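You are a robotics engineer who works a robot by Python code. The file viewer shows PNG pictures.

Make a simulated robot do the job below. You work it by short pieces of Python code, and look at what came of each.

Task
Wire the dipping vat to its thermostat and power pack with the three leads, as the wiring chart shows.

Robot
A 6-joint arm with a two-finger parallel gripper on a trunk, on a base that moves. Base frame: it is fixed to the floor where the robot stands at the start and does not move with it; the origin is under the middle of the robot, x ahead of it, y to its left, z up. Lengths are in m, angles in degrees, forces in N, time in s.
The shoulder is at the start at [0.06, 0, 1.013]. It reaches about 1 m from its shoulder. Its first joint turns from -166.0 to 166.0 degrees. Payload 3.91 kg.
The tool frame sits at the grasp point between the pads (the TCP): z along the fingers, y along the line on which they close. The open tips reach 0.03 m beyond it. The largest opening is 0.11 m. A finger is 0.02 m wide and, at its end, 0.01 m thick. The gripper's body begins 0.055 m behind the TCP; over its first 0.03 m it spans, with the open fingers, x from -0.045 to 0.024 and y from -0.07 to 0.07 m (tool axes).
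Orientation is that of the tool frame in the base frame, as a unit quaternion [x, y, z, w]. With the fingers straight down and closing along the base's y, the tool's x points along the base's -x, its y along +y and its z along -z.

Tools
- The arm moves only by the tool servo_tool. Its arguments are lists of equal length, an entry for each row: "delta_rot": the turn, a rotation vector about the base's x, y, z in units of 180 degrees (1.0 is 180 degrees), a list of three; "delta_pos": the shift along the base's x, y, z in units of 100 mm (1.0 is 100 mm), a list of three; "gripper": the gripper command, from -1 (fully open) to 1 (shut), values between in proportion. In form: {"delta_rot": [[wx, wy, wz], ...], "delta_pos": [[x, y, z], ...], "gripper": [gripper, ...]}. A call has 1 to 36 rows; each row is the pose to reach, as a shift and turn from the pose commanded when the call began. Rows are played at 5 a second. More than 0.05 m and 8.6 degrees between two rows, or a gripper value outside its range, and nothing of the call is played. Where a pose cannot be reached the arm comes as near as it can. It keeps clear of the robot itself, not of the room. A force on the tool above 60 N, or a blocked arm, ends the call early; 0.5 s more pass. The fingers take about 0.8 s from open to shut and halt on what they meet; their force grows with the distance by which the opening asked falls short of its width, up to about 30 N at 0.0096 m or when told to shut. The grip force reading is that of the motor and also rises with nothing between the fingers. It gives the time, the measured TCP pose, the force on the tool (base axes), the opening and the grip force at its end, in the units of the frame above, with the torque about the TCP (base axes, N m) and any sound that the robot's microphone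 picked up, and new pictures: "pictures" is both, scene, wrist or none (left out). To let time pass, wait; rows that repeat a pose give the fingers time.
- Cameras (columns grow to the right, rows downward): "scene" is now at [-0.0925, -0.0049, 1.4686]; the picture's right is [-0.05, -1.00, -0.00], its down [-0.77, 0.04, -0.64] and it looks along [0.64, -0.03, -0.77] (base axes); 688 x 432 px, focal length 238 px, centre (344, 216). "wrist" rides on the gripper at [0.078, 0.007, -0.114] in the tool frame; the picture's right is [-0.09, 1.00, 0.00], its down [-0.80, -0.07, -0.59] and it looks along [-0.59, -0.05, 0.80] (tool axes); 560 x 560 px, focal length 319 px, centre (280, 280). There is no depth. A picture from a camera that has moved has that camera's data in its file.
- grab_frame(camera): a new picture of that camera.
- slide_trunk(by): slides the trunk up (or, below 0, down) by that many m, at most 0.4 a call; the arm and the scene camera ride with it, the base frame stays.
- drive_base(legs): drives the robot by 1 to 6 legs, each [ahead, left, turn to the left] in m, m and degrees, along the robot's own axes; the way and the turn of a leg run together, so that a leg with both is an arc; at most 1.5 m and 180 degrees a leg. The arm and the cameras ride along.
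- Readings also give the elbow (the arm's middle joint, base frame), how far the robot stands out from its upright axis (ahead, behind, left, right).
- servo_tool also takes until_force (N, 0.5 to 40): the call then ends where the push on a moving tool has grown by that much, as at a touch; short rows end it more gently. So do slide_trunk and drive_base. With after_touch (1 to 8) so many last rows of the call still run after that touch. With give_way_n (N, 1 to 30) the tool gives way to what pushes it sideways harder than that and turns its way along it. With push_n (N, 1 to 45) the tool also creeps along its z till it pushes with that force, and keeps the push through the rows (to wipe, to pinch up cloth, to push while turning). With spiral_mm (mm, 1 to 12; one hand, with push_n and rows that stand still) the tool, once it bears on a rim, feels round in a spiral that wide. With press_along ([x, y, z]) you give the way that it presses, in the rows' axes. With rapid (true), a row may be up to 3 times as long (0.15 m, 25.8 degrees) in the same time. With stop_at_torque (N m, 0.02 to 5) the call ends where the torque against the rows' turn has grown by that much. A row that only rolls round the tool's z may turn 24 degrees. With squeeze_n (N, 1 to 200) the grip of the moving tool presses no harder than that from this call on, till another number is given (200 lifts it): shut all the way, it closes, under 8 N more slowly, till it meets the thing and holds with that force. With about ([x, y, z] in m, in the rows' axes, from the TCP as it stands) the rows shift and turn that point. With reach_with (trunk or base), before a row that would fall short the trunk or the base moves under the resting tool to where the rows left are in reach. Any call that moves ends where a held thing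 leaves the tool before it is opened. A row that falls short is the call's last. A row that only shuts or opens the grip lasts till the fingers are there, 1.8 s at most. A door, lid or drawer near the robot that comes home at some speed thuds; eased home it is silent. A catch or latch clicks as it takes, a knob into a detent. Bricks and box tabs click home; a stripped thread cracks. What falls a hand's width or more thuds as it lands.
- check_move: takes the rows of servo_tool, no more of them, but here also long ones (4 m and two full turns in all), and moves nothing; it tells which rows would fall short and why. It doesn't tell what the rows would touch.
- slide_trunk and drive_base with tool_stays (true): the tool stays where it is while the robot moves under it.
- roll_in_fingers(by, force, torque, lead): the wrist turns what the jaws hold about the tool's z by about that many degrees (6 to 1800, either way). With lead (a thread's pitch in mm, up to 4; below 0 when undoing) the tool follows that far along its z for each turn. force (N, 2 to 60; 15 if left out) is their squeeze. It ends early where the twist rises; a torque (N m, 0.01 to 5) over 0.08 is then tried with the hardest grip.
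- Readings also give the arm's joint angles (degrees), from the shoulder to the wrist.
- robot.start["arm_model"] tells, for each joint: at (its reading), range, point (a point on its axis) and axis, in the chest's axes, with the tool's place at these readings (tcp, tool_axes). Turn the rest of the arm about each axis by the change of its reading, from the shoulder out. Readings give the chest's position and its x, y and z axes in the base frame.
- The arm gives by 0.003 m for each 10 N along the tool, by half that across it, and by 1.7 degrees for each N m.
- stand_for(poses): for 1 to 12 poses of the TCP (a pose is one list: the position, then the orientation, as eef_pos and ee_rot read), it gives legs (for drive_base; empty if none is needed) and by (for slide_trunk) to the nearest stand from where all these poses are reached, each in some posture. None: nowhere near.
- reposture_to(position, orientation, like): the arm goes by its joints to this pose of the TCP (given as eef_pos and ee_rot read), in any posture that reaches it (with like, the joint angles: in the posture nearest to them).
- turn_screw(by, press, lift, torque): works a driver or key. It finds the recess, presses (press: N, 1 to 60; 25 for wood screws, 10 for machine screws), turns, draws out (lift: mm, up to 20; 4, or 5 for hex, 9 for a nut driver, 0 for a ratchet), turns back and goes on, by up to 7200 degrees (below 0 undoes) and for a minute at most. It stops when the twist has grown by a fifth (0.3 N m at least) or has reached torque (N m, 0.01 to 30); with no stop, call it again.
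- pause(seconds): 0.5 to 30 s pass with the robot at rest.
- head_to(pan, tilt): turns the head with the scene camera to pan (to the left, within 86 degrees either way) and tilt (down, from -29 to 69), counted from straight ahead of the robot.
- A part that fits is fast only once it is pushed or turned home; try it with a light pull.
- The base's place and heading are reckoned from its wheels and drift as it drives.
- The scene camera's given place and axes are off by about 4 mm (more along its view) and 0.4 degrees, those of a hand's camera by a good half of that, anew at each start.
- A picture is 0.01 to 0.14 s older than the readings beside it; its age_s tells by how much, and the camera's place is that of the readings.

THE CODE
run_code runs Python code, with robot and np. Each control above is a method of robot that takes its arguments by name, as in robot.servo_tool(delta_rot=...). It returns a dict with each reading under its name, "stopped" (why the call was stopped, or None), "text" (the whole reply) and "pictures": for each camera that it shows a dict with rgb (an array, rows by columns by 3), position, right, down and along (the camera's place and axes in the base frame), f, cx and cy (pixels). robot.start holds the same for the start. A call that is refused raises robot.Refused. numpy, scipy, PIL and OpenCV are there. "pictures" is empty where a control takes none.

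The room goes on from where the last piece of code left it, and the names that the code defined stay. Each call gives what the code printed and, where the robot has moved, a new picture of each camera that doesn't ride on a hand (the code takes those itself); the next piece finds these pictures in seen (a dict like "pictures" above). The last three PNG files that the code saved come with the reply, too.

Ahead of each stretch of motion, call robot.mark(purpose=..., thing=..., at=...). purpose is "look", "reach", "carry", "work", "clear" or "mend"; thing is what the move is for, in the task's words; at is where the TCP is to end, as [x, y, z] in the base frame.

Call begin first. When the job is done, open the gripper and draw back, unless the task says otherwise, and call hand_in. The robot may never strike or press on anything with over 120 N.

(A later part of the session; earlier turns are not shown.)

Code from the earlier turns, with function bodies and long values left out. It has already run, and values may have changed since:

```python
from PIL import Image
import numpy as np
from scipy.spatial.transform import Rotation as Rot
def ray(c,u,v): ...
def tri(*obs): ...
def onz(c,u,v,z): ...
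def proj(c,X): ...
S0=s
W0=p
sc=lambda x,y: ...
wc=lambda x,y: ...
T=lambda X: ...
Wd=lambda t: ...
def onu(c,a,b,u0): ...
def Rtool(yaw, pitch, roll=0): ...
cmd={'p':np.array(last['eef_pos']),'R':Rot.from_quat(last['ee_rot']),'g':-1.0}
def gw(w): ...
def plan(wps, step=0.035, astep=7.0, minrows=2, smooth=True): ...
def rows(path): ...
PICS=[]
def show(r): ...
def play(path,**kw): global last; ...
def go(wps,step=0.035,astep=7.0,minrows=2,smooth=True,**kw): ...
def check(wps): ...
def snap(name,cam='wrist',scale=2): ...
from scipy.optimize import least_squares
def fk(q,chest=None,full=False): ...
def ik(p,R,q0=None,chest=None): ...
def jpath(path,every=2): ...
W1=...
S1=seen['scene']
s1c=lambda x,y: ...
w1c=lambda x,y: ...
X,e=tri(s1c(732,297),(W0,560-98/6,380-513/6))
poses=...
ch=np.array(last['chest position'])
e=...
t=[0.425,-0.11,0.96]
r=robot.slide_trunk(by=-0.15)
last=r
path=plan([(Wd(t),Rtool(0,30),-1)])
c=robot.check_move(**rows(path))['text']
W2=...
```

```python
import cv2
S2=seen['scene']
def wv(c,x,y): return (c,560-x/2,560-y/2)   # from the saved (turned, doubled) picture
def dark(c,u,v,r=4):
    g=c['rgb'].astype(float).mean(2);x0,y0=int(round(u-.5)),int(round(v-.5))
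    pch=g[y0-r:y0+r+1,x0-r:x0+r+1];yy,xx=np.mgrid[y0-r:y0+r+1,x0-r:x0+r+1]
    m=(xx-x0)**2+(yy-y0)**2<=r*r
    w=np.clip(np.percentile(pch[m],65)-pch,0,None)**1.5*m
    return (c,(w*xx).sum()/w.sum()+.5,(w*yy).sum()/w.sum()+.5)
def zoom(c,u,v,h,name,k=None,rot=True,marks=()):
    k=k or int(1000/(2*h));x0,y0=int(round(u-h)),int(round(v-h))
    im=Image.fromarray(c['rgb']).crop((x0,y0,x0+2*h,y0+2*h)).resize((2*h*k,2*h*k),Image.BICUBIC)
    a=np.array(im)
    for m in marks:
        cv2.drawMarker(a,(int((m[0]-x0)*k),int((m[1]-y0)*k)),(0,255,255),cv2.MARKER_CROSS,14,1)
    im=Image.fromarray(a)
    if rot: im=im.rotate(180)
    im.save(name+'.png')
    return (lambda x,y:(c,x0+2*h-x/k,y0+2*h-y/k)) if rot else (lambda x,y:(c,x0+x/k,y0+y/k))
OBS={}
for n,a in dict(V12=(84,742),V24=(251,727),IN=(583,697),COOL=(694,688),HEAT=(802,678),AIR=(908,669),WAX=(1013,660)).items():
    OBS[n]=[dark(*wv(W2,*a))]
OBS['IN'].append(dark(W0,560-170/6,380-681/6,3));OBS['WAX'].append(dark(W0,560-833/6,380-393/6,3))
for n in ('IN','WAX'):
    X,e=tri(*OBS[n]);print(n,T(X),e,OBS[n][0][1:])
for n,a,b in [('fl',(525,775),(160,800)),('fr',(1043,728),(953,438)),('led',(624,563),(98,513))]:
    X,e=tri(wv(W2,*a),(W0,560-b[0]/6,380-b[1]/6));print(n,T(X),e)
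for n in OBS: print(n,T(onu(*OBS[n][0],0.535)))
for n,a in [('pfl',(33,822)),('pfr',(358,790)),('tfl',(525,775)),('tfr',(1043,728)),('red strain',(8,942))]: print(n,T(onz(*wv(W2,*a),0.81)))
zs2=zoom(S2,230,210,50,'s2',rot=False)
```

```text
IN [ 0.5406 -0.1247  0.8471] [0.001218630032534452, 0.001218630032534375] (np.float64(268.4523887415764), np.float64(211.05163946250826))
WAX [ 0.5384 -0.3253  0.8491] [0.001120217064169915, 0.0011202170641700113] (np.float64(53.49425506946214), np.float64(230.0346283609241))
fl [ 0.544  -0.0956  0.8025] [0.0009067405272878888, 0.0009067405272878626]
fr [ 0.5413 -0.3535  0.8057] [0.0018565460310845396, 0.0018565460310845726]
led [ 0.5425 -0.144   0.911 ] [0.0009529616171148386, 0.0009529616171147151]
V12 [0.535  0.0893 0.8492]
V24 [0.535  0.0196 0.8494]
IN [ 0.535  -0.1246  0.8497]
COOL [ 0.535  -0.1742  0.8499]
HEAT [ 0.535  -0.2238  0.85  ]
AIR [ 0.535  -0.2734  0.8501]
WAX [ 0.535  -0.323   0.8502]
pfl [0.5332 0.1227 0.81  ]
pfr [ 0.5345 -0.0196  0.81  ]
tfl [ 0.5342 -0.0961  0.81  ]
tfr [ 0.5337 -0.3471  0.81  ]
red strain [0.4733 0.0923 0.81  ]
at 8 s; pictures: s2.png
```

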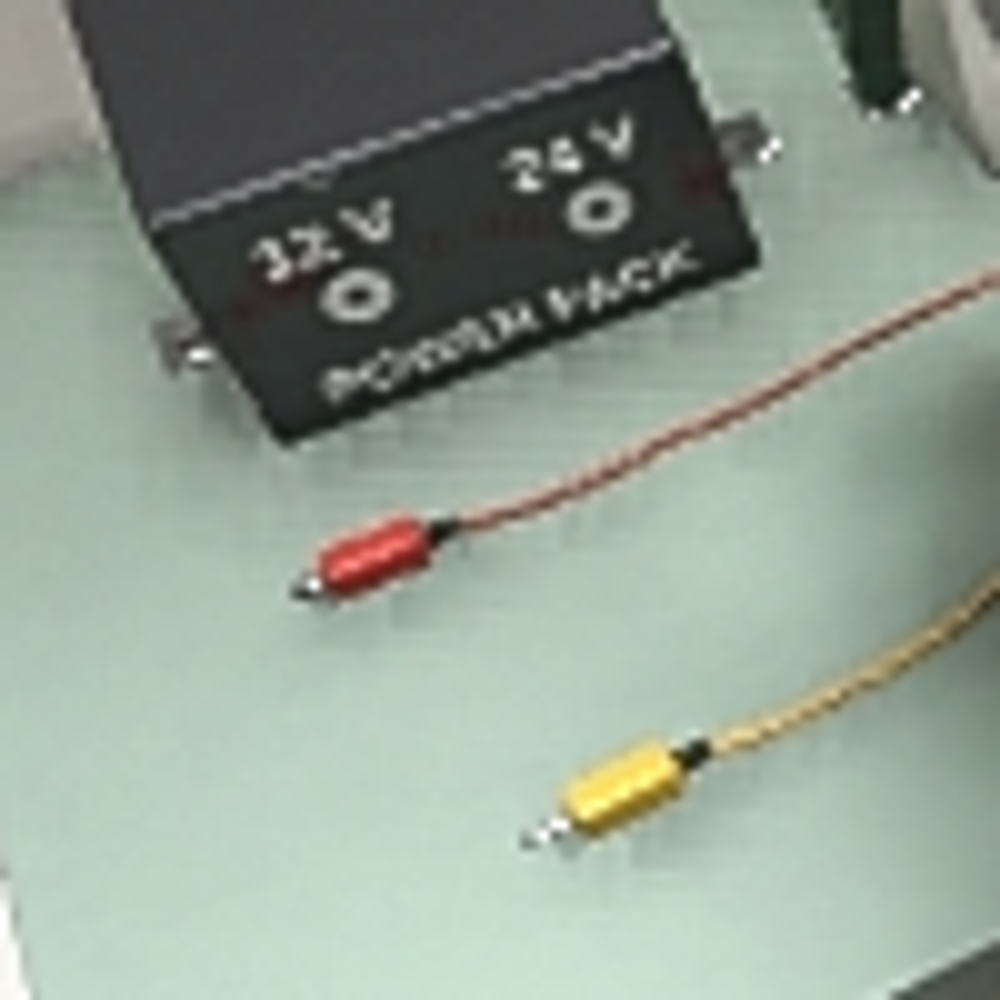

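```python
for n,a in [('red tip',(295,594)),('red front',(328,577)),('red back',(428,540)),('red strain',(460,526)),('yel tip',(524,841)),('yel front',(574,813)),('yel back',(676,766)),('yel strain',(710,747)),('pfl',(284,447)),('pfr',(762,264))]:
    print(n,T(onz(*zs2(*a),0.815 if n[0]!='p' else 0.808)))
print('strain wrist',T(onz(*wv(W2,8,942),0.815)))
for n,a in [('V12',(357,296)),('V24',(598,208))]:
    X,e=tri(zs2(*a),OBS[n][0]);print(n,T(X),e)
print('pack top',T(onu(*zs2(152,226),0.537)),T(onu(*wv(W2,0,655),0.537)))
print('cab',T(tri((S0,163,206),(S2,134,171))[0]),T(tri((S0,183,303),(S2,144,277))[0]))
```

```text
red tip [0.4618 0.1305 0.815 ]
red front [0.4631 0.1215 0.815 ]
red back [0.462  0.0948 0.815 ]
red strain [0.4624 0.0859 0.815 ]
yel tip [0.3474 0.1006 0.815 ]
yel front [0.3491 0.0875 0.815 ]
yel back [0.3494 0.061  0.815 ]
yel strain [0.3505 0.0517 0.815 ]
pfl [0.5286 0.1216 0.808 ]
pfr [ 0.5289 -0.0226  0.808 ]
strain wrist [0.4692 0.0876 0.815 ]
V12 [0.5273 0.084  0.8526] [0.0017688638952412638, 0.0017688638952412417]
V24 [0.5256 0.0153 0.8541] [0.001743411620314831, 0.0017434116203148091]
pack top [0.537  0.1205 0.8872] [0.537  0.1077 0.8929]
cab [0.7076 0.2647 0.8721] [0.3155 0.2657 0.8728]
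at 8 s; pictures: none, as the robot has not moved
```

```python
p0=np.array(robot.start['eef_pos']);R0=Rot.from_quat(robot.start['ee_rot'])
mk=[proj(S0,p0+R0.apply(x)) for x in [(0.024,0.07,-0.055),(0.024,-0.07,-0.055),(0.024,0.07,-0.085),(0.024,-0.07,-0.085),(0,0.055,0.03),(0,-0.055,0.03),(-0.045,0.07,-0.055),(-0.045,0.07,-0.085),(0.078,0.007,-0.114)]]
zg=zoom(S0,497,125,70,'g0',rot=False,marks=mk)
Rw=W2['R'];pw=W2['tcp']
def intool(c,u,v,axis,val):
    o,d=ray(c,u,v);o=c['R'].inv().apply(o-c['tcp']);d=c['R'].inv().apply(d);return o+d*(val-o[axis])/d[axis]
print('cam in tool',Rw.inv().apply(W2['position']-pw))
for a in [(320,705),(329,637),(795,662),(774,600)]: print(a,intool(*wv(W2,*a),1,0.055 if a[0]<500 else -0.055))
for a in [(48,498),(1052,443),(0,330),(1119,268)]: print(a,intool(*wv(W2,*a),0,0.024))
```

```text
cam in tool [ 0.0771  0.009  -0.1146]
(320, 705) [0.017  0.055  0.0132]
(329, 637) [0.0006 0.055  0.0128]
(795, 662) [ 0.0097 -0.055   0.0265]
(774, 600) [-0.0084 -0.055   0.0263]
(48, 498) [ 0.024  0.062 -0.061]
(1052, 443) [ 0.024  -0.0572 -0.0594]
(0, 330) [ 0.024   0.0531 -0.0819]
(1119, 268) [ 0.024  -0.0488 -0.0824]
at 8 s; pictures: g0.png
```

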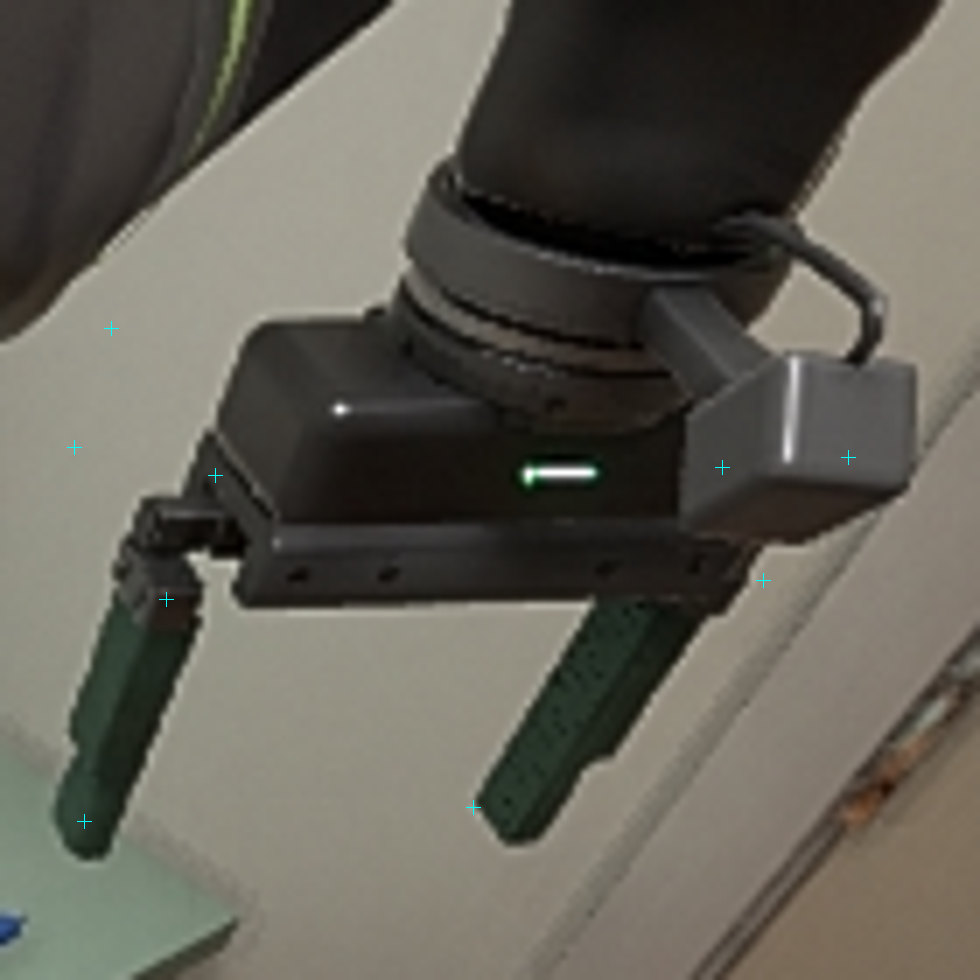

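```python
CAMP=R0.inv().apply(W0['position']-p0);CAMR=R0.inv().as_matrix()@np.array([W0['right'],W0['down'],W0['along']]).T
print(CAMP)
def snap(name,cam='wrist',scale=2):
    g=robot.grab_frame(camera=cam);c=dict(g['pictures'][cam]);c['name']=name
    if cam=='wrist':
        c['R']=Rot.from_matrix(np.array([c['right'],c['down'],c['along']]).T@np.linalg.inv(CAMR));c['tcp']=c['position']-c['R'].apply(CAMP)
        print(name,'tcp',T(c['tcp']),'cmd',T(cmd['p']),'rot err',np.degrees(T((c['R']*cmd['R'].inv()).as_rotvec())).round(2),'age',c['age_s'])
    PICS.append(c)
    im=Image.fromarray(c['rgb'])
    if cam=='wrist': im=im.rotate(180)
    im.resize((im.width*scale,im.height*scale),Image.LANCZOS).save(name+'.png')
    return c
for c in (W0,W1,W2):
    c['R']=Rot.from_matrix(np.array([c['right'],c['down'],c['along']]).T@np.linalg.inv(CAMR));c['tcp']=c['position']-c['R'].apply(CAMP);print(T(c['tcp']))
PIT=25
t=[0.467,0.090,0.885]
path=plan([(Wd([0.455,0.04,0.935]),Rtool(75,PIT),gw(0.04)),(Wd(t),Rtool(90,PIT),gw(0.036))])
c=robot.check_move(**rows(path))['text'];print(c);jpath(path,4)
if c.startswith('every'):
    robot.mark(purpose='reach',thing='red lead, left plug',at=Wd([0.469,0.0975,0.84]).tolist())
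    play(path);W3=snap('w3')
```

```text
[ 0.0783  0.0064 -0.1143]
[ 0.0945 -0.3559  1.2002]
[ 0.4804 -0.0905  1.21  ]
[ 0.4268 -0.1106  0.9591]
every row is in reach
1 [ 0.426 -0.105  0.959] [-26.  -0.   0. 107.   4.  44.  -8.] 0.0
5 [ 0.436 -0.054  0.951] [-28.   3.   0. 103.  17.  50. -38.] 0.0
9 [0.447 0.    0.942] [-32.   8.   0.  97.  24.  59. -62.] 0.0
13 [0.461 0.063 0.912] [-39.  17.   0.  92.  26.  66. -82.] 0.0
15 [0.467 0.09  0.885] [-42.  21.   0.  91.  27.  65. -89.] 0.0
t 12.5 T [0.466  0.0906 0.8834] F(T) [ 0.8 -0.1 -1.2] w 0.0361 gf 0.1 stop None J [-42.2, 21.1, 0.0, 91.5, 26.9, 64.4, -88.4]
["joints allow a turn about the tool's z of: [260.0, -80.0]"]
w3 tcp [0.4654 0.0915 0.8851] cmd [0.467 0.09  0.885] rot err [-0.38  0.1   0.03] age 0.116
at 12 s; pictures: scene, w3.png
```

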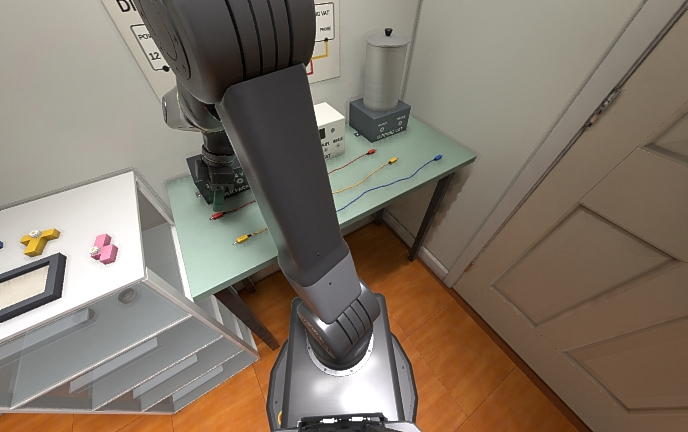

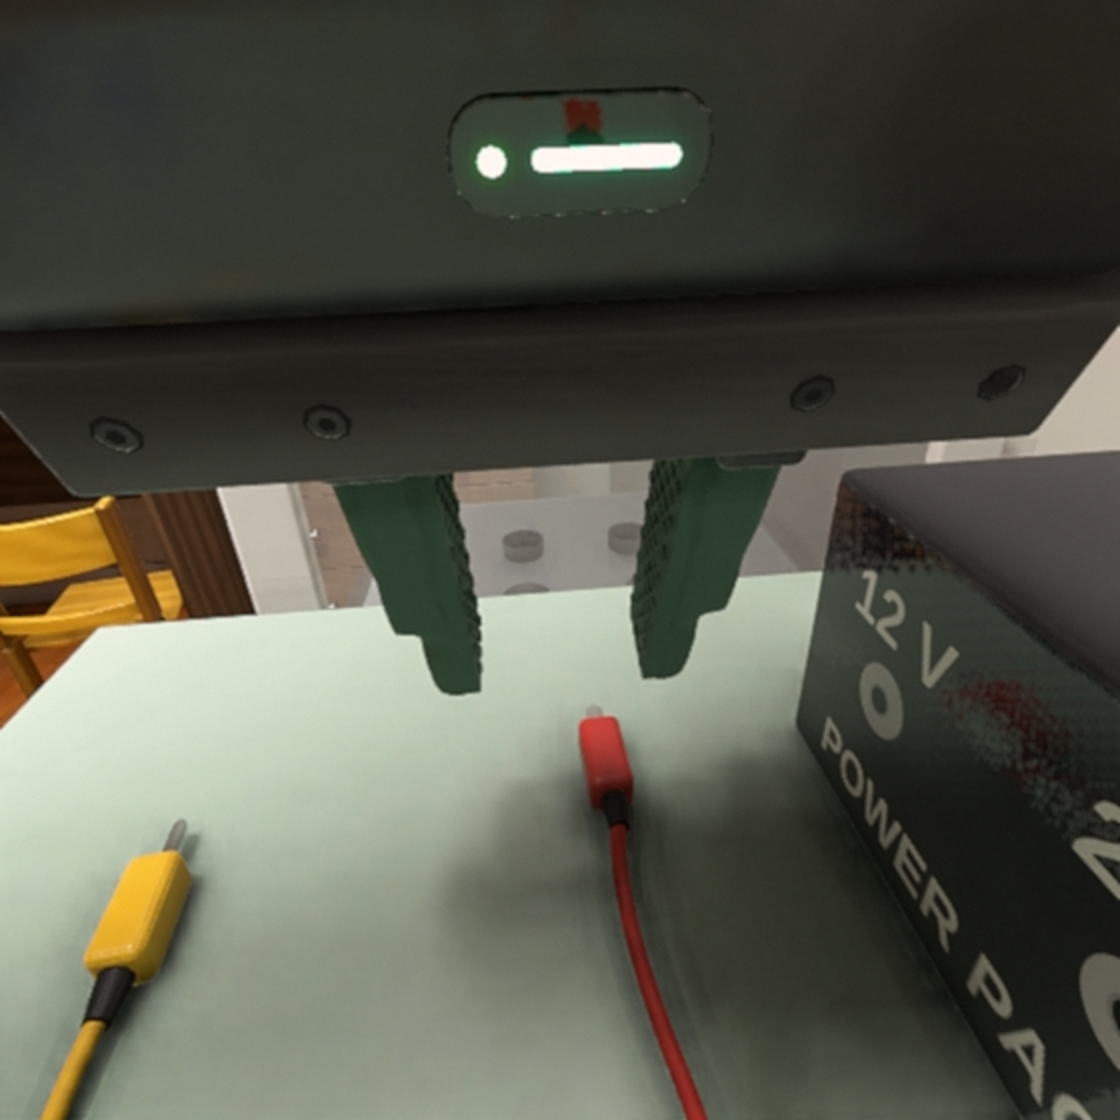

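```python
S3=seen['scene']
z1=zoom(W3,560-570/2,560-720/2,70,'z1')
z2=zoom(W3,560-140/2,560-920/2,60,'z2')
z3=zoom(S3,385,145,50,'z3',rot=False)
```

```text
at 12 s; pictures: z1.png, z2.png, z3.png
```

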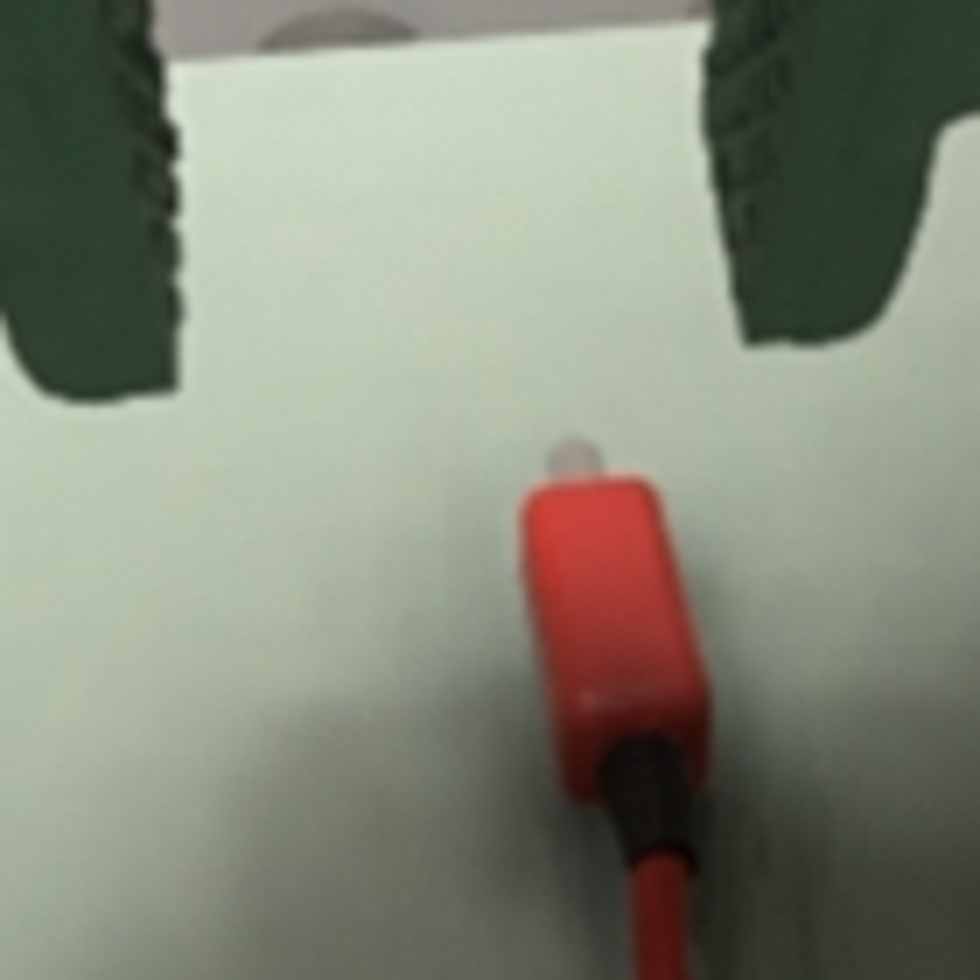

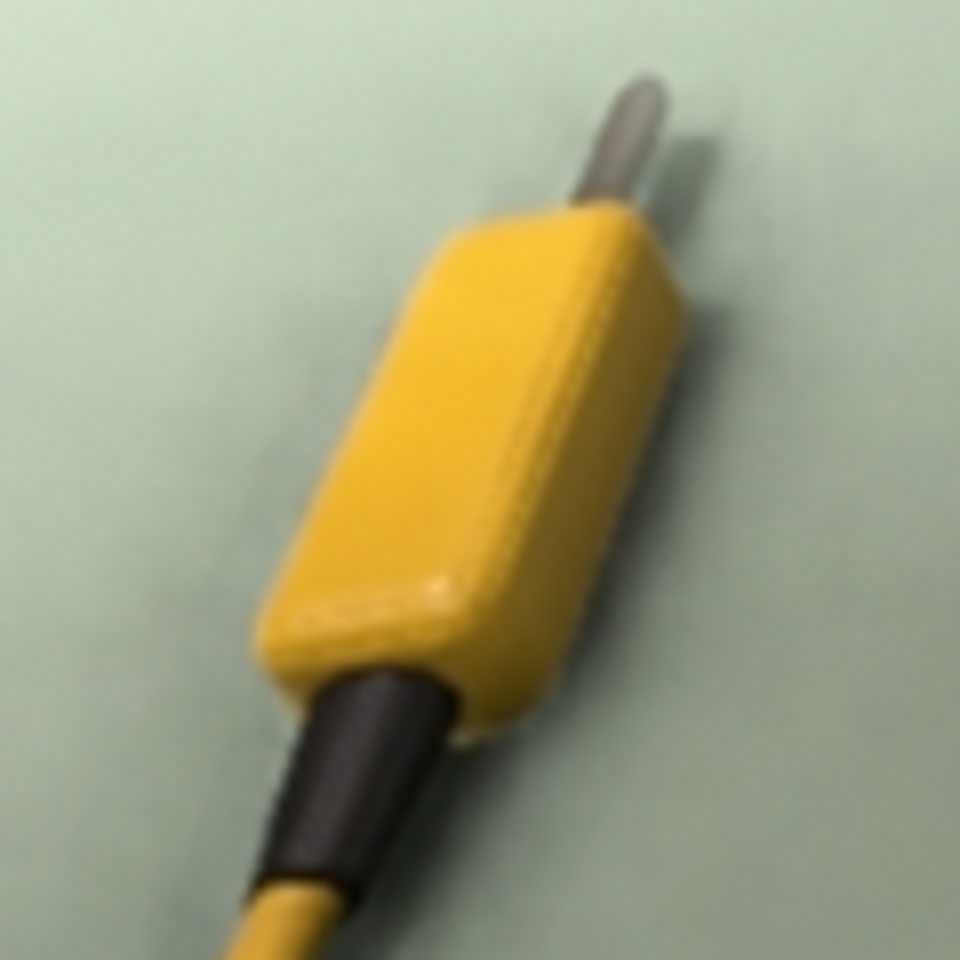

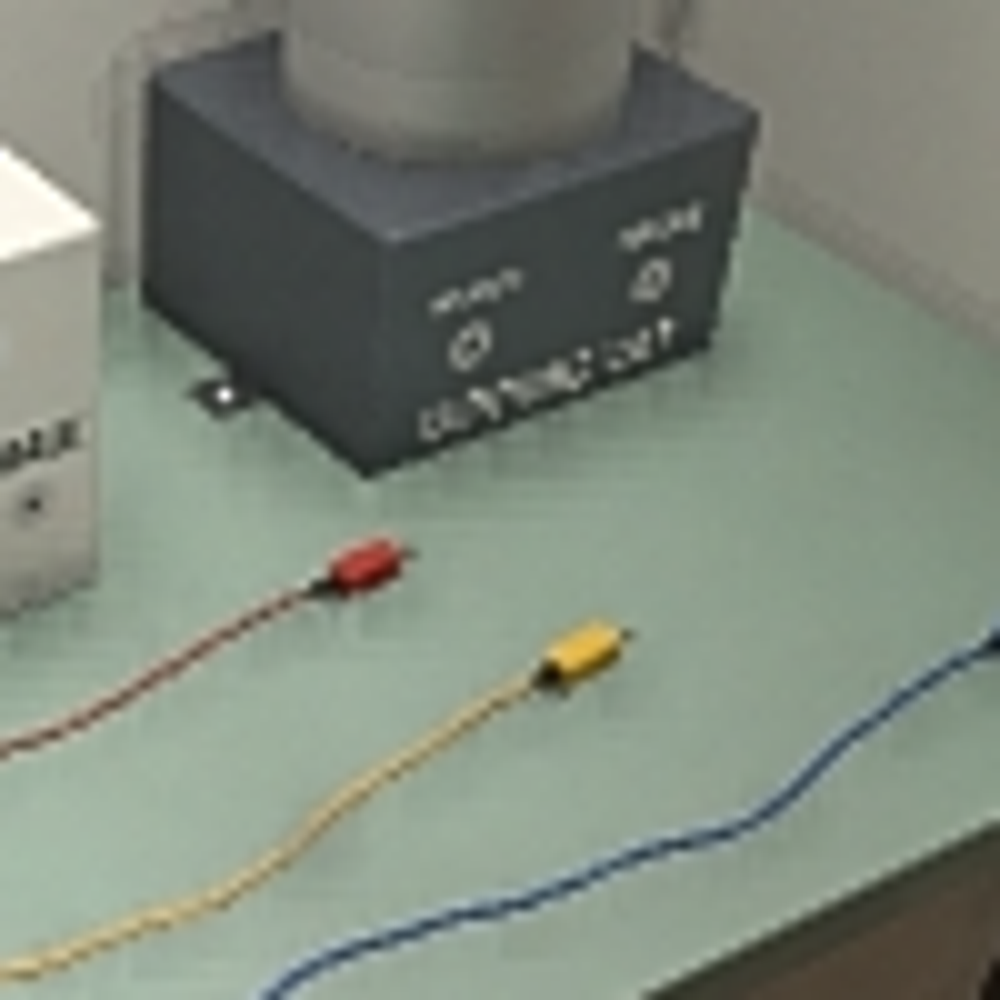

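```python
OBS['V12'].append(wv(W3,881,700))
OBS['pfl']=[wv(W2,33,822),wv(W3,798,721)]
OBS['rs']=[wv(W2,8,942),z1(661,862)]
OBS['tfl']=[wv(W2,525,775),(W0,560-160/6,380-800/6)]
OBS['tfr']=[wv(W2,1043,728),(W0,560-953/6,380-438/6)]
OBS['led']=[wv(W2,624,563),(W0,560-98/6,380-513/6)]
FING=[(z1(177,390),0.0361/2),(z1(746,346),-0.0361/2),(wv(W2,320,705),0.055),(wv(W2,795,662),-0.055)]
CAL=np.zeros(6)
def cc(c,cal=None):
    cal=CAL if cal is None else cal
    M=c['R'].as_matrix()@Rot.from_rotvec(cal[3:]).as_matrix()@CAMR
    return dict(c,position=c['tcp']+c['R'].apply(CAMP+cal[:3]),right=M[:,0],down=M[:,1],along=M[:,2])
def bundle(verbose=True):
    global CAL
    names=[n for n in OBS if len(OBS[n])>1]
    x0=np.concatenate([np.zeros(6),[0.01,0.027,0.0]]+[tri(*OBS[n])[0] for n in names])
    def f(x):
        cal=x[:6];res=list(cal[:3]/0.0025)+list(cal[3:]/np.radians(0.25))+[x[8]/0.001]
        for (c,u,v),y in FING:
            res+=list((proj(cc(c,cal),c['tcp']+c['R'].apply([x[6],y+np.sign(y)*x[8],x[7]]))-[u,v])/0.7)
        for i,n in enumerate(names):
            for c,u,v in OBS[n]: res+=list((proj(cc(c,cal),x[9+3*i:12+3*i])-[u,v])/0.8)
        return np.array(res)
    s_=least_squares(f,x0,x_scale=0.001,loss='soft_l1');CAL=s_.x[:6]
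    sd=np.sqrt(np.diag(np.linalg.inv(s_.jac.T@s_.jac)))
    print('cal mm',CAL[:3]*1000,'deg',np.degrees(CAL[3:]),'sd',sd[:3]*1000,'finger',s_.x[6:9],'rms',np.sqrt(np.mean(s_.fun**2)))
    PT={n:s_.x[9+3*i:12+3*i] for i,n in enumerate(names)}
    if verbose:
        for n in names: print(n,T(PT[n]),[(c['name'] if 'name' in c else 'w0',(proj(cc(c),PT[n])-[u,v]).round(1).tolist()) for c,u,v in OBS[n]])
    return PT
PT=bundle()
```

```text
cal mm [-5.1027 -0.6108  2.0169] deg [-0.1305 -0.0151  0.0336] sd [1.9487 0.5404 3.2344] finger [0.0079 0.0256 0.001 ] rms 0.5589899493751276
V12 [0.542  0.0905 0.8492] [('w2', [-0.2, -0.1]), ('w3', [0.0, 0.1])]
IN [ 0.5496 -0.1255  0.8439] [('w2', [-0.0, -0.0]), ('w0', [0.0, 0.0])]
WAX [ 0.5455 -0.3276  0.847 ] [('w2', [0.0, 0.0]), ('w0', [-0.0, -0.0])]
pfl [0.5423 0.1266 0.8084] [('w2', [0.4, 0.3]), ('w3', [-0.1, -0.4])]
rs [0.4783 0.0917 0.8115] [('w2', [-0.5, -0.2]), ('w3', [0.1, 0.4])]
tfl [ 0.5552 -0.0956  0.7969] [('w2', [-0.0, -0.1]), ('w0', [0.1, 0.1])]
tfr [ 0.5478 -0.3558  0.803 ] [('w2', [0.0, 0.3]), ('w0', [-0.3, -0.7])]
led [ 0.55   -0.1453  0.9097] [('w2', [-0.2, -0.3]), ('w0', [0.4, 0.3])]
at 12 s; pictures: none, as the robot has not moved
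```

```python
W0['name']='w0'
SOCK=['V12','V24','IN','COOL','HEAT','AIR','WAX']
def cc(c,cal=None,dp=None):
    cal=CAL if cal is None else cal
    dp=c.get('dp',np.zeros(6)) if dp is None else dp
    Rt=Rot.from_rotvec(dp[3:])*c['R']
    M=Rt.as_matrix()@Rot.from_rotvec(cal[3:]).as_matrix()@CAMR
    return dict(c,position=c['tcp']+dp[:3]+Rt.apply(CAMP+cal[:3]),right=M[:,0],down=M[:,1],along=M[:,2])
EXTRA=[]
def bundle(verbose=True):
    global CAL,FACE
    names=[n for n in OBS if len(OBS[n])>1 or n in SOCK]
    cams={}
    for n in names:
        for o in OBS[n]: cams[o[0]['name']]=o[0]
    cn=list(cams);k0=13;k1=k0+3*len(names)
    x0=np.concatenate([np.zeros(6),[0.01,0.027,0.0],[0.538,0,0.848,0.808]]+[onu(*OBS[n][0],0.538) if n in SOCK else tri(*OBS[n])[0] for n in names]+[np.zeros(6*len(cn))])
    def f(x):
        cal=x[:6];res=list(cal[:3]/0.002)+list(cal[3:]/np.radians(0.25))+[x[8]/0.001,(x[6]-0.01)/0.0015,(x[7]-0.028)/0.002]
        for (c,u,v),y in FING:
            res+=list((proj(cc(c,cal,np.zeros(6)),c['tcp']+c['R'].apply([x[6],y+np.sign(y)*x[8],x[7]]))-[u,v])/0.7)
        C={}
        for j,m in enumerate(cn):
            dp=x[k1+6*j:k1+6*j+6];C[m]=cc(cams[m],cal,dp);res+=list(dp[:3]/0.0005)+list(dp[3:]/np.radians(0.1))
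        P={n:x[k0+3*i:k0+3*i+3] for i,n in enumerate(names)}
        for n in names:
            for c,u,v in OBS[n]: res+=list((proj(C[c['name']],P[n])-[u,v])/(0.5 if n in SOCK else 1.0))
            t=T(P[n])
            if n in SOCK: res+=[(t[0]-x[9]-x[10]*(t[1]+0.2))/0.0002,(t[2]-x[11])/0.0002]
            if n in ('pfl','tfl','tfr'): res+=[(t[0]-x[9]-x[10]*(t[1]+0.2))/0.001,(t[2]-x[12])/0.0007]
        res.append((np.linalg.norm(P['IN']-P['WAX'])-0.2)/0.002)
        for e in EXTRA: res+=e(x,P)
        return np.array(res)
    s_=least_squares(f,x0,x_scale=0.001,loss='soft_l1');CAL=s_.x[:6];FACE=s_.x[9:13]
    sd=np.sqrt(np.diag(np.linalg.inv(s_.jac.T@s_.jac)))
    print('cal mm',CAL[:3]*1000,'deg',np.degrees(CAL[3:]),'sd',sd[:3]*1000,'finger',s_.x[6:9],'face u,slope,zs,zt',FACE,sd[9:13],'rms',np.sqrt(np.mean(s_.fun**2)))
    for j,m in enumerate(cn): cams[m]['dp']=s_.x[k1+6*j:k1+6*j+6]
    PT={n:s_.x[k0+3*i:k0+3*i+3] for i,n in enumerate(names)}
    if verbose:
        for n in names: print(n,T(PT[n]),[(c['name'],(proj(cc(c),PT[n])-[u,v]).round(1).tolist()) for c,u,v in OBS[n]])
    return PT
PT=bundle()
def cmask(c,col):
    a=c['rgb'].astype(float);r,g,b=a[...,0],a[...,1],a[...,2]
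    if col=='red': return (r-g)/(r+g+10)
    if col=='yellow': return (r-b)/(r+b+10)*0.8
    return (b-r)/(r+b+10)
def support(c,col,u,v,h=45,thr=0.25,op=9):
    k=4;x0,y0=int(u-h),int(v-h)
    m=cv2.resize(cmask(c,col)[y0:y0+2*h,x0:x0+2*h],None,fx=k,fy=k,interpolation=cv2.INTER_CUBIC)>thr
    n,lab=cv2.connectedComponents(m.astype(np.uint8));l=lab[int((v-y0)*k),int((u-x0)*k)]
    yy,xx=np.nonzero(lab==l);return np.stack([x0+(xx+.5)/k,y0+(yy+.5)/k],1)
DIRS=np.array([[np.cos(a),np.sin(a)] for a in np.arange(0,2*np.pi,np.pi/12)])
def boxsup(c,ctr,Rm,L,Wi,H,rr=0.002):
    pts=np.array([ctr+Rm@np.array([a*(L/2-rr),b*(Wi/2-rr),d*(H/2-rr)]) for a in(-1,1) for b in(-1,1) for d in(-1,1)])
    uv=np.array([proj(c,p) for p in pts]);dep=(pts-c['position'])@c['along']
    n=(uv-[c['cx'],c['cy']])/c['f']
    return (uv@DIRS.T+(rr*c['f']/dep)[:,None]*np.sqrt(1+(n@DIRS.T)**2)).max(0)
def fitplug(c,col,u,v,yaw0,dims=None,h=45,thr=0.25):
    sp=(support(c,col,u,v,h,thr)@DIRS.T).max(0);C=cc(c);zt=FACE[3]
    p0_=T(onz(C,u,v,zt+0.008))
    def f(x):
        L,Wi,H=x[3:6] if dims is None else dims
        return boxsup(C,Wd([x[0],x[1],zt+H/2]),Rot.from_euler('z',29.5+x[2],degrees=True).as_matrix(),L,Wi,H)-sp
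    s_=least_squares(f,[p0_[0],p0_[1],yaw0]+([0.03,0.012,0.012] if dims is None else []),x_scale=[.001,.001,1]+([.001]*3 if dims is None else []),loss='soft_l1')
    print(col,s_.x,'rms',np.sqrt(np.mean(s_.fun**2)).round(2));return s_.x
fitplug(W3,'yellow',*wv(W3,138,912)[1:],90)
fitplug(W3,'red',*wv(W3,604,755)[1:],90)
for n,a in [('ytip',z2(652,76)),('yend',z2(300,900)),('rtip',z1(573,438)),('rend',z1(661,862))]: print(n,T(onz(cc(W3),*a[1:],FACE[3]+0.006)))
```

```text
cal mm [-3.3899 -0.5585  4.0937] deg [-0.1121  0.0528  0.0368] sd [1.1613 0.4839 1.6887] finger [0.0098 0.0278 0.0011] face u,slope,zs,zt [ 0.5431 -0.0003  0.8452  0.8038] [0.0014 0.0043 0.0021 0.0025] rms 0.4436466921616583
V12 [0.543  0.0913 0.8452] [('w2', [-0.1, 0.0]), ('w3', [0.0, 0.1])]
V24 [0.543  0.0208 0.8452] [('w2', [0.0, 0.1])]
IN [ 0.5431 -0.1254  0.8452] [('w2', [-0.0, 0.1]), ('w0', [-0.0, -0.1])]
COOL [ 0.5431 -0.1757  0.8452] [('w2', [-0.0, -0.1])]
HEAT [ 0.5431 -0.2259  0.8452] [('w2', [-0.0, -0.1])]
AIR [ 0.5431 -0.2762  0.8452] [('w2', [-0.0, -0.0])]
WAX [ 0.5431 -0.3263  0.8452] [('w2', [0.1, -0.1]), ('w0', [-0.1, 0.2])]
pfl [0.5432 0.1276 0.8039] [('w2', [0.5, 0.2]), ('w3', [-0.1, -0.5])]
rs [0.4784 0.0919 0.8077] [('w2', [-0.5, -0.2]), ('w3', [0.1, 0.4])]
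tfl [ 0.5433 -0.0968  0.8038] [('w2', [-0.4, -0.2]), ('w0', [0.7, -0.3])]
tfr [ 0.5432 -0.3525  0.8037] [('w2', [-0.3, 0.4]), ('w0', [0.4, -0.7])]
led [ 0.5449 -0.1448  0.9089] [('w2', [-0.0, -0.0]), ('w0', [0.1, 0.1])]
yellow [ 0.361   0.0781 94.1384  0.0258  0.0119  0.0122] rms 0.81
red [ 0.4776  0.1126 92.2253  0.0247  0.0117  0.0127] rms 0.17
ytip [0.3586 0.1058 0.8098]
yend [0.3628 0.0542 0.8098]
rtip [0.4774 0.1374 0.8098]
rend [0.4782 0.09   0.8098]
at 12 s; pictures: none, as the robot has not moved
```

```python
Rg=Rtool(91,PIT,-1)
path=plan([(Wd([0.476,0.099,0.862]),Rg,gw(0.03)),(Wd([0.4776,0.100,0.847]),Rg,gw(0.03))],step=0.02)
play(path);W4=snap('w4')
x=fitplug(W4,'red',*proj(cc(W4),Wd([0.4776,0.1126,0.812])),92)
```

```text
t 13.8 T [0.4782 0.0994 0.8445] F(T) [-0.3 -0.1  0.9] w 0.0303 gf 0.1 stop None J [-43.0, 25.6, 0.0, 92.2, 28.3, 58.9, -91.6]
["joints allow a turn about the tool's z of: [260.0, -80.0]"]
w4 tcp [0.4779 0.1014 0.8466] cmd [0.4776 0.1    0.847 ] rot err [-0.25  0.17 -0.24] age 0.128
red [ 0.4783  0.1124 90.8639  0.0286  0.0116  0.0094] rms 0.21
at 14 s; pictures: scene, w4.png
```

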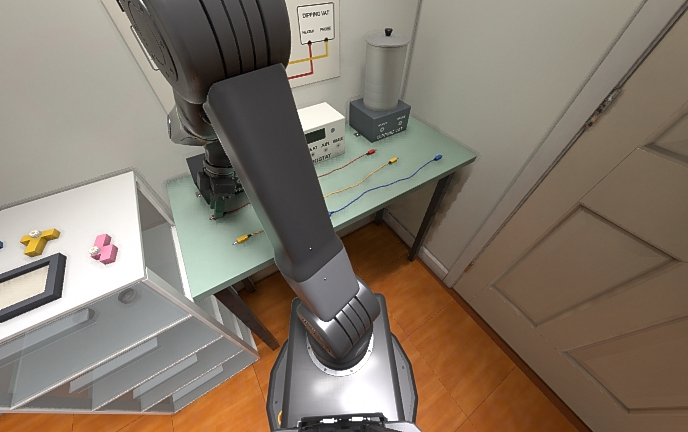

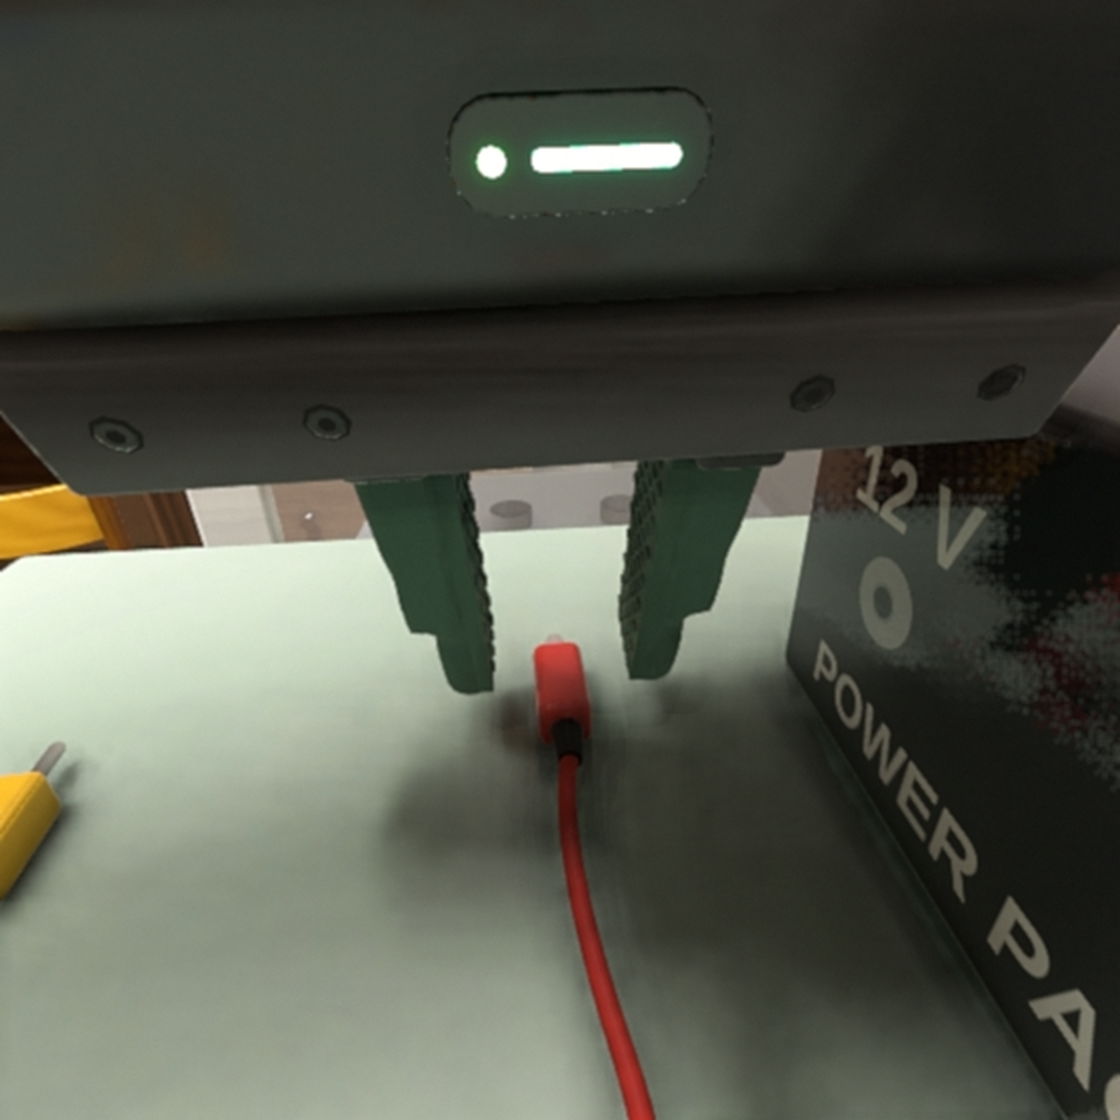

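```python
import time
W4=snap('w4')
z4=zoom(W4,560-560/2,560-690/2,50,'z4')
n=9
dp=[[0,0,-0.02*(i+1)] for i in range(n)]+[[0,0,0.012]]
r=robot.servo_tool(delta_pos=dp,delta_rot=[[0,0,0]]*(n+1),gripper=[cmd['g']]*(n+1),until_force=2.5,after_touch=1);last=r;show(r)
time.sleep(0.3)
W5=snap('w5')
```

```text
w4 tcp [0.4779 0.1014 0.8466] cmd [0.4776 0.1    0.847 ] rot err [-0.25  0.17 -0.24] age 0.128
t 16.8 T [0.4779 0.0986 0.8507] F(T) [0.2 0.7 0.6] w 0.0303 gf 0.0 stop None J [-43.0, 25.2, 0.0, 91.9, 28.1, 59.5, -91.2]
["joints allow a turn about the tool's z of: [260.0, -80.0]", 'a touch in row 9; it went on from row 10']
w5 tcp [0.4778 0.1001 0.8525] cmd [0.4776 0.1    0.847 ] rot err [-0.3   0.23 -0.27] age 0.102
at 17 s; pictures: scene, w4.png, z4.png, w5.png
```

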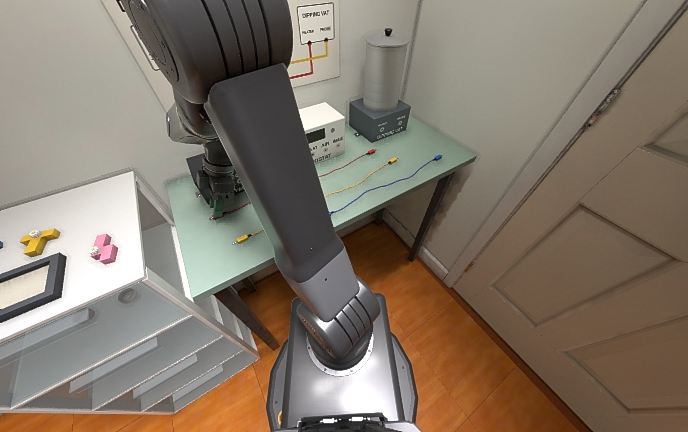

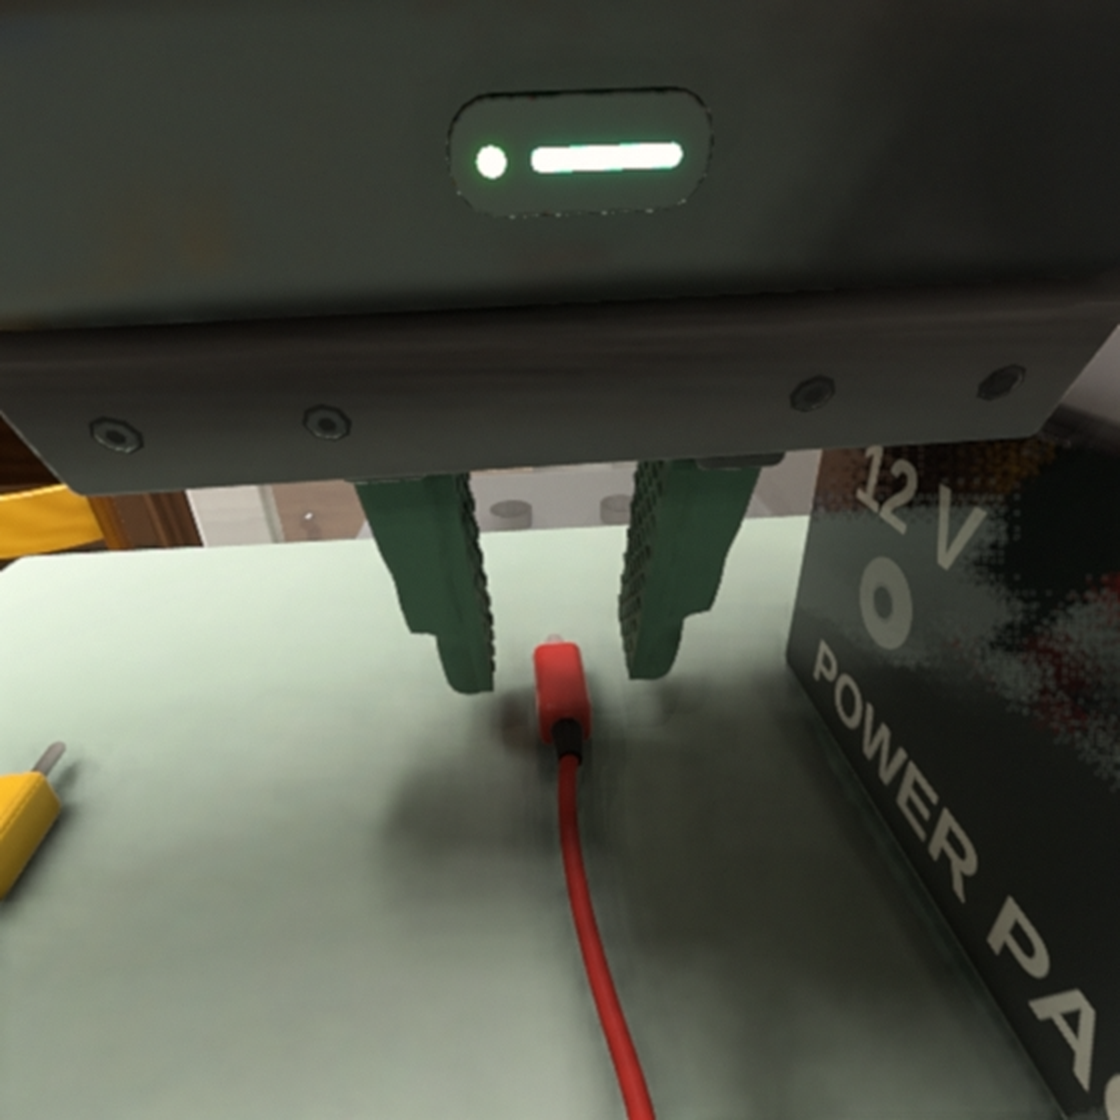

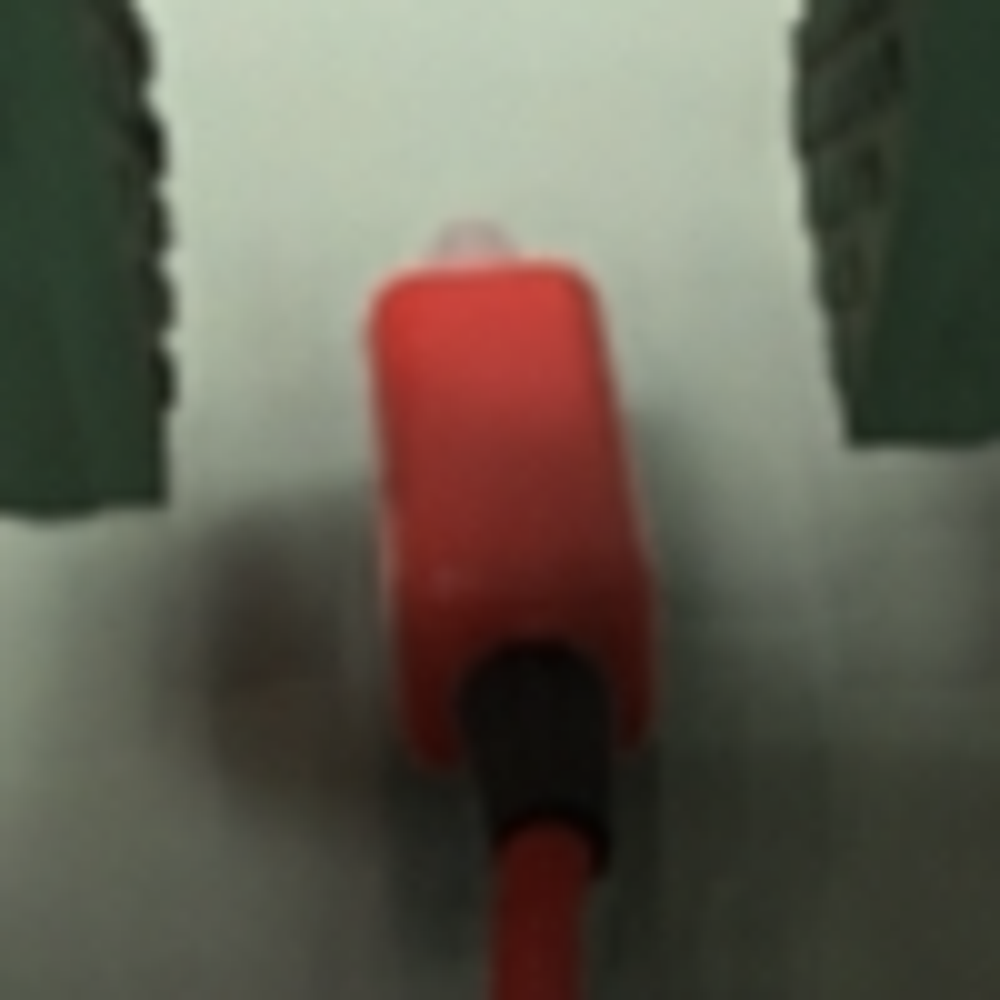

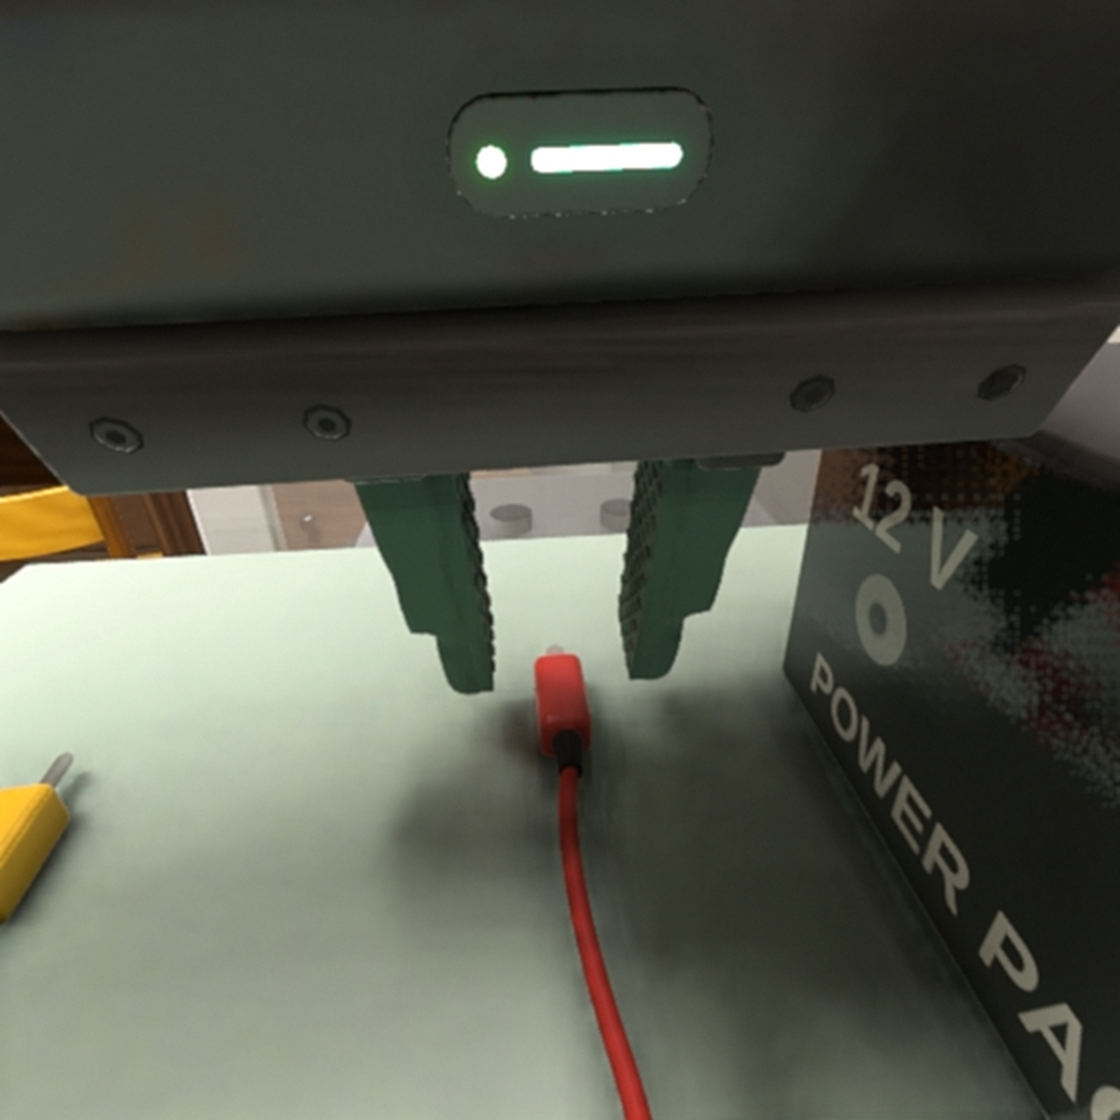

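```python
g=robot.grab_frame(camera='wrist');print({k:v for k,v in g.items() if k not in('pictures',)})
def sync(c=None):
    if c is None:
        c=dict(robot.grab_frame(camera='wrist')['pictures']['wrist'])
        c['R']=Rot.from_matrix(np.array([c['right'],c['down'],c['along']]).T@np.linalg.inv(CAMR));c['tcp']=c['position']-c['R'].apply(CAMP)
    cmd.update(p=c['tcp'].copy(),R=c['R'])
    return c
sync(W5)
OBS['V12']+= [wv(W4,885,603),wv(W5,881,619)];OBS['pfl']+=[wv(W4,787,658),wv(W5,784,667)];OBS['rs'].append(z4(550,835))
FING+=[(z4(165,503),0.0303/2),(z4(849,443),-0.0303/2)]
EXTRA.append(lambda x,P:[(x[12]-(0.8335-0.0308))/0.001])
PT=bundle()
for c in (W3,W4,W5): x=fitplug(c,'red',*proj(cc(c),Wd([0.4776,0.1126,0.812])),92,dims=(0.0255,0.012,0.012))
fitplug(W3,'yellow',*wv(W3,138,912)[1:],90)
```

```text
{'stopped': None, 'text': 'taken', 'taken': ''}
cal mm [-3.6232 -0.5262  4.1415] deg [-0.1003  0.1086  0.0711] sd [1.0406 0.4542 1.4062] finger [0.0098 0.0278 0.001 ] face u,slope,zs,zt [0.5436 0.0006 0.8444 0.8027] [0.0014 0.0041 0.0011 0.0009] rms 0.45496639961542307
V12 [0.5438 0.0917 0.8444] [('w2', [-0.1, 0.1]), ('w3', [-0.1, -0.0]), ('w4', [-0.1, 0.1]), ('w5', [0.3, -0.0])]
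V24 [0.5437 0.021  0.8444] [('w2', [0.0, 0.1])]
IN [ 0.5436 -0.1256  0.8444] [('w2', [-0.1, 0.1]), ('w0', [-0.0, -0.1])]
COOL [ 0.5436 -0.176   0.8444] [('w2', [-0.0, -0.1])]
HEAT [ 0.5436 -0.2263  0.8444] [('w2', [-0.0, -0.1])]
AIR [ 0.5435 -0.2767  0.8444] [('w2', [-0.0, -0.0])]
WAX [ 0.5435 -0.3269  0.8444] [('w2', [0.2, -0.1]), ('w0', [-0.1, 0.3])]
pfl [0.5437 0.1282 0.8028] [('w2', [0.5, -0.1]), ('w3', [0.2, -0.7]), ('w4', [0.0, 0.5]), ('w5', [-0.7, -0.2])]
rs [0.479  0.0925 0.8067] [('w2', [-0.5, -0.3]), ('w3', [-0.3, 0.6]), ('w4', [0.3, -0.1])]
tfl [ 0.5439 -0.0969  0.8028] [('w2', [-0.5, -0.2]), ('w0', [0.7, -0.3])]
tfr [ 0.5436 -0.3532  0.8027] [('w2', [-0.2, 0.3]), ('w0', [0.3, -0.7])]
led [ 0.5455 -0.145   0.9083] [('w2', [-0.1, -0.1]), ('w0', [0.1, 0.1])]
red [ 0.478   0.1137 91.761 ] rms 0.21
red [ 0.4785  0.1128 91.3945] rms 0.26
red [ 0.4777  0.1129 91.0149] rms 0.34
yellow [ 0.3607  0.0786 94.0614  0.026   0.012   0.0122] rms 0.81
at 17 s; pictures: none, as the robot has not moved
```

```python
ZG=0.8345
pg=Wd([0.478,0.1005,ZG])
path=plan([(pg,Rg,gw(0.03))],step=0.007)
path+=[(pg,Rg,gw(0.03)),(pg,Rg,1.0)]
robot.mark(purpose='reach',thing='red lead, left plug',at=pg.tolist())
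play(path);time.sleep(0.2);W6=snap('w6');z6=zoom(W6,560-560/2,560-660/2,50,'z6')
```

```text
t 18.7 T [0.4783 0.1003 0.834 ] F(T) [0.3 0.7 0.3] w 0.0114 gf 30.2 stop None J [-42.7, 27.0, 0.0, 92.8, 29.3, 57.4, -93.7]
['mean force: [0.08, -0.31, 0.21]', "joints allow a turn about the tool's z of: [260.0, -70.0]"]
w6 tcp [0.4787 0.1005 0.8335] cmd [0.478  0.1005 0.8345] rot err [0.1  0.01 0.24] age 0.112
at 19 s; pictures: scene, w6.png, z6.png
```

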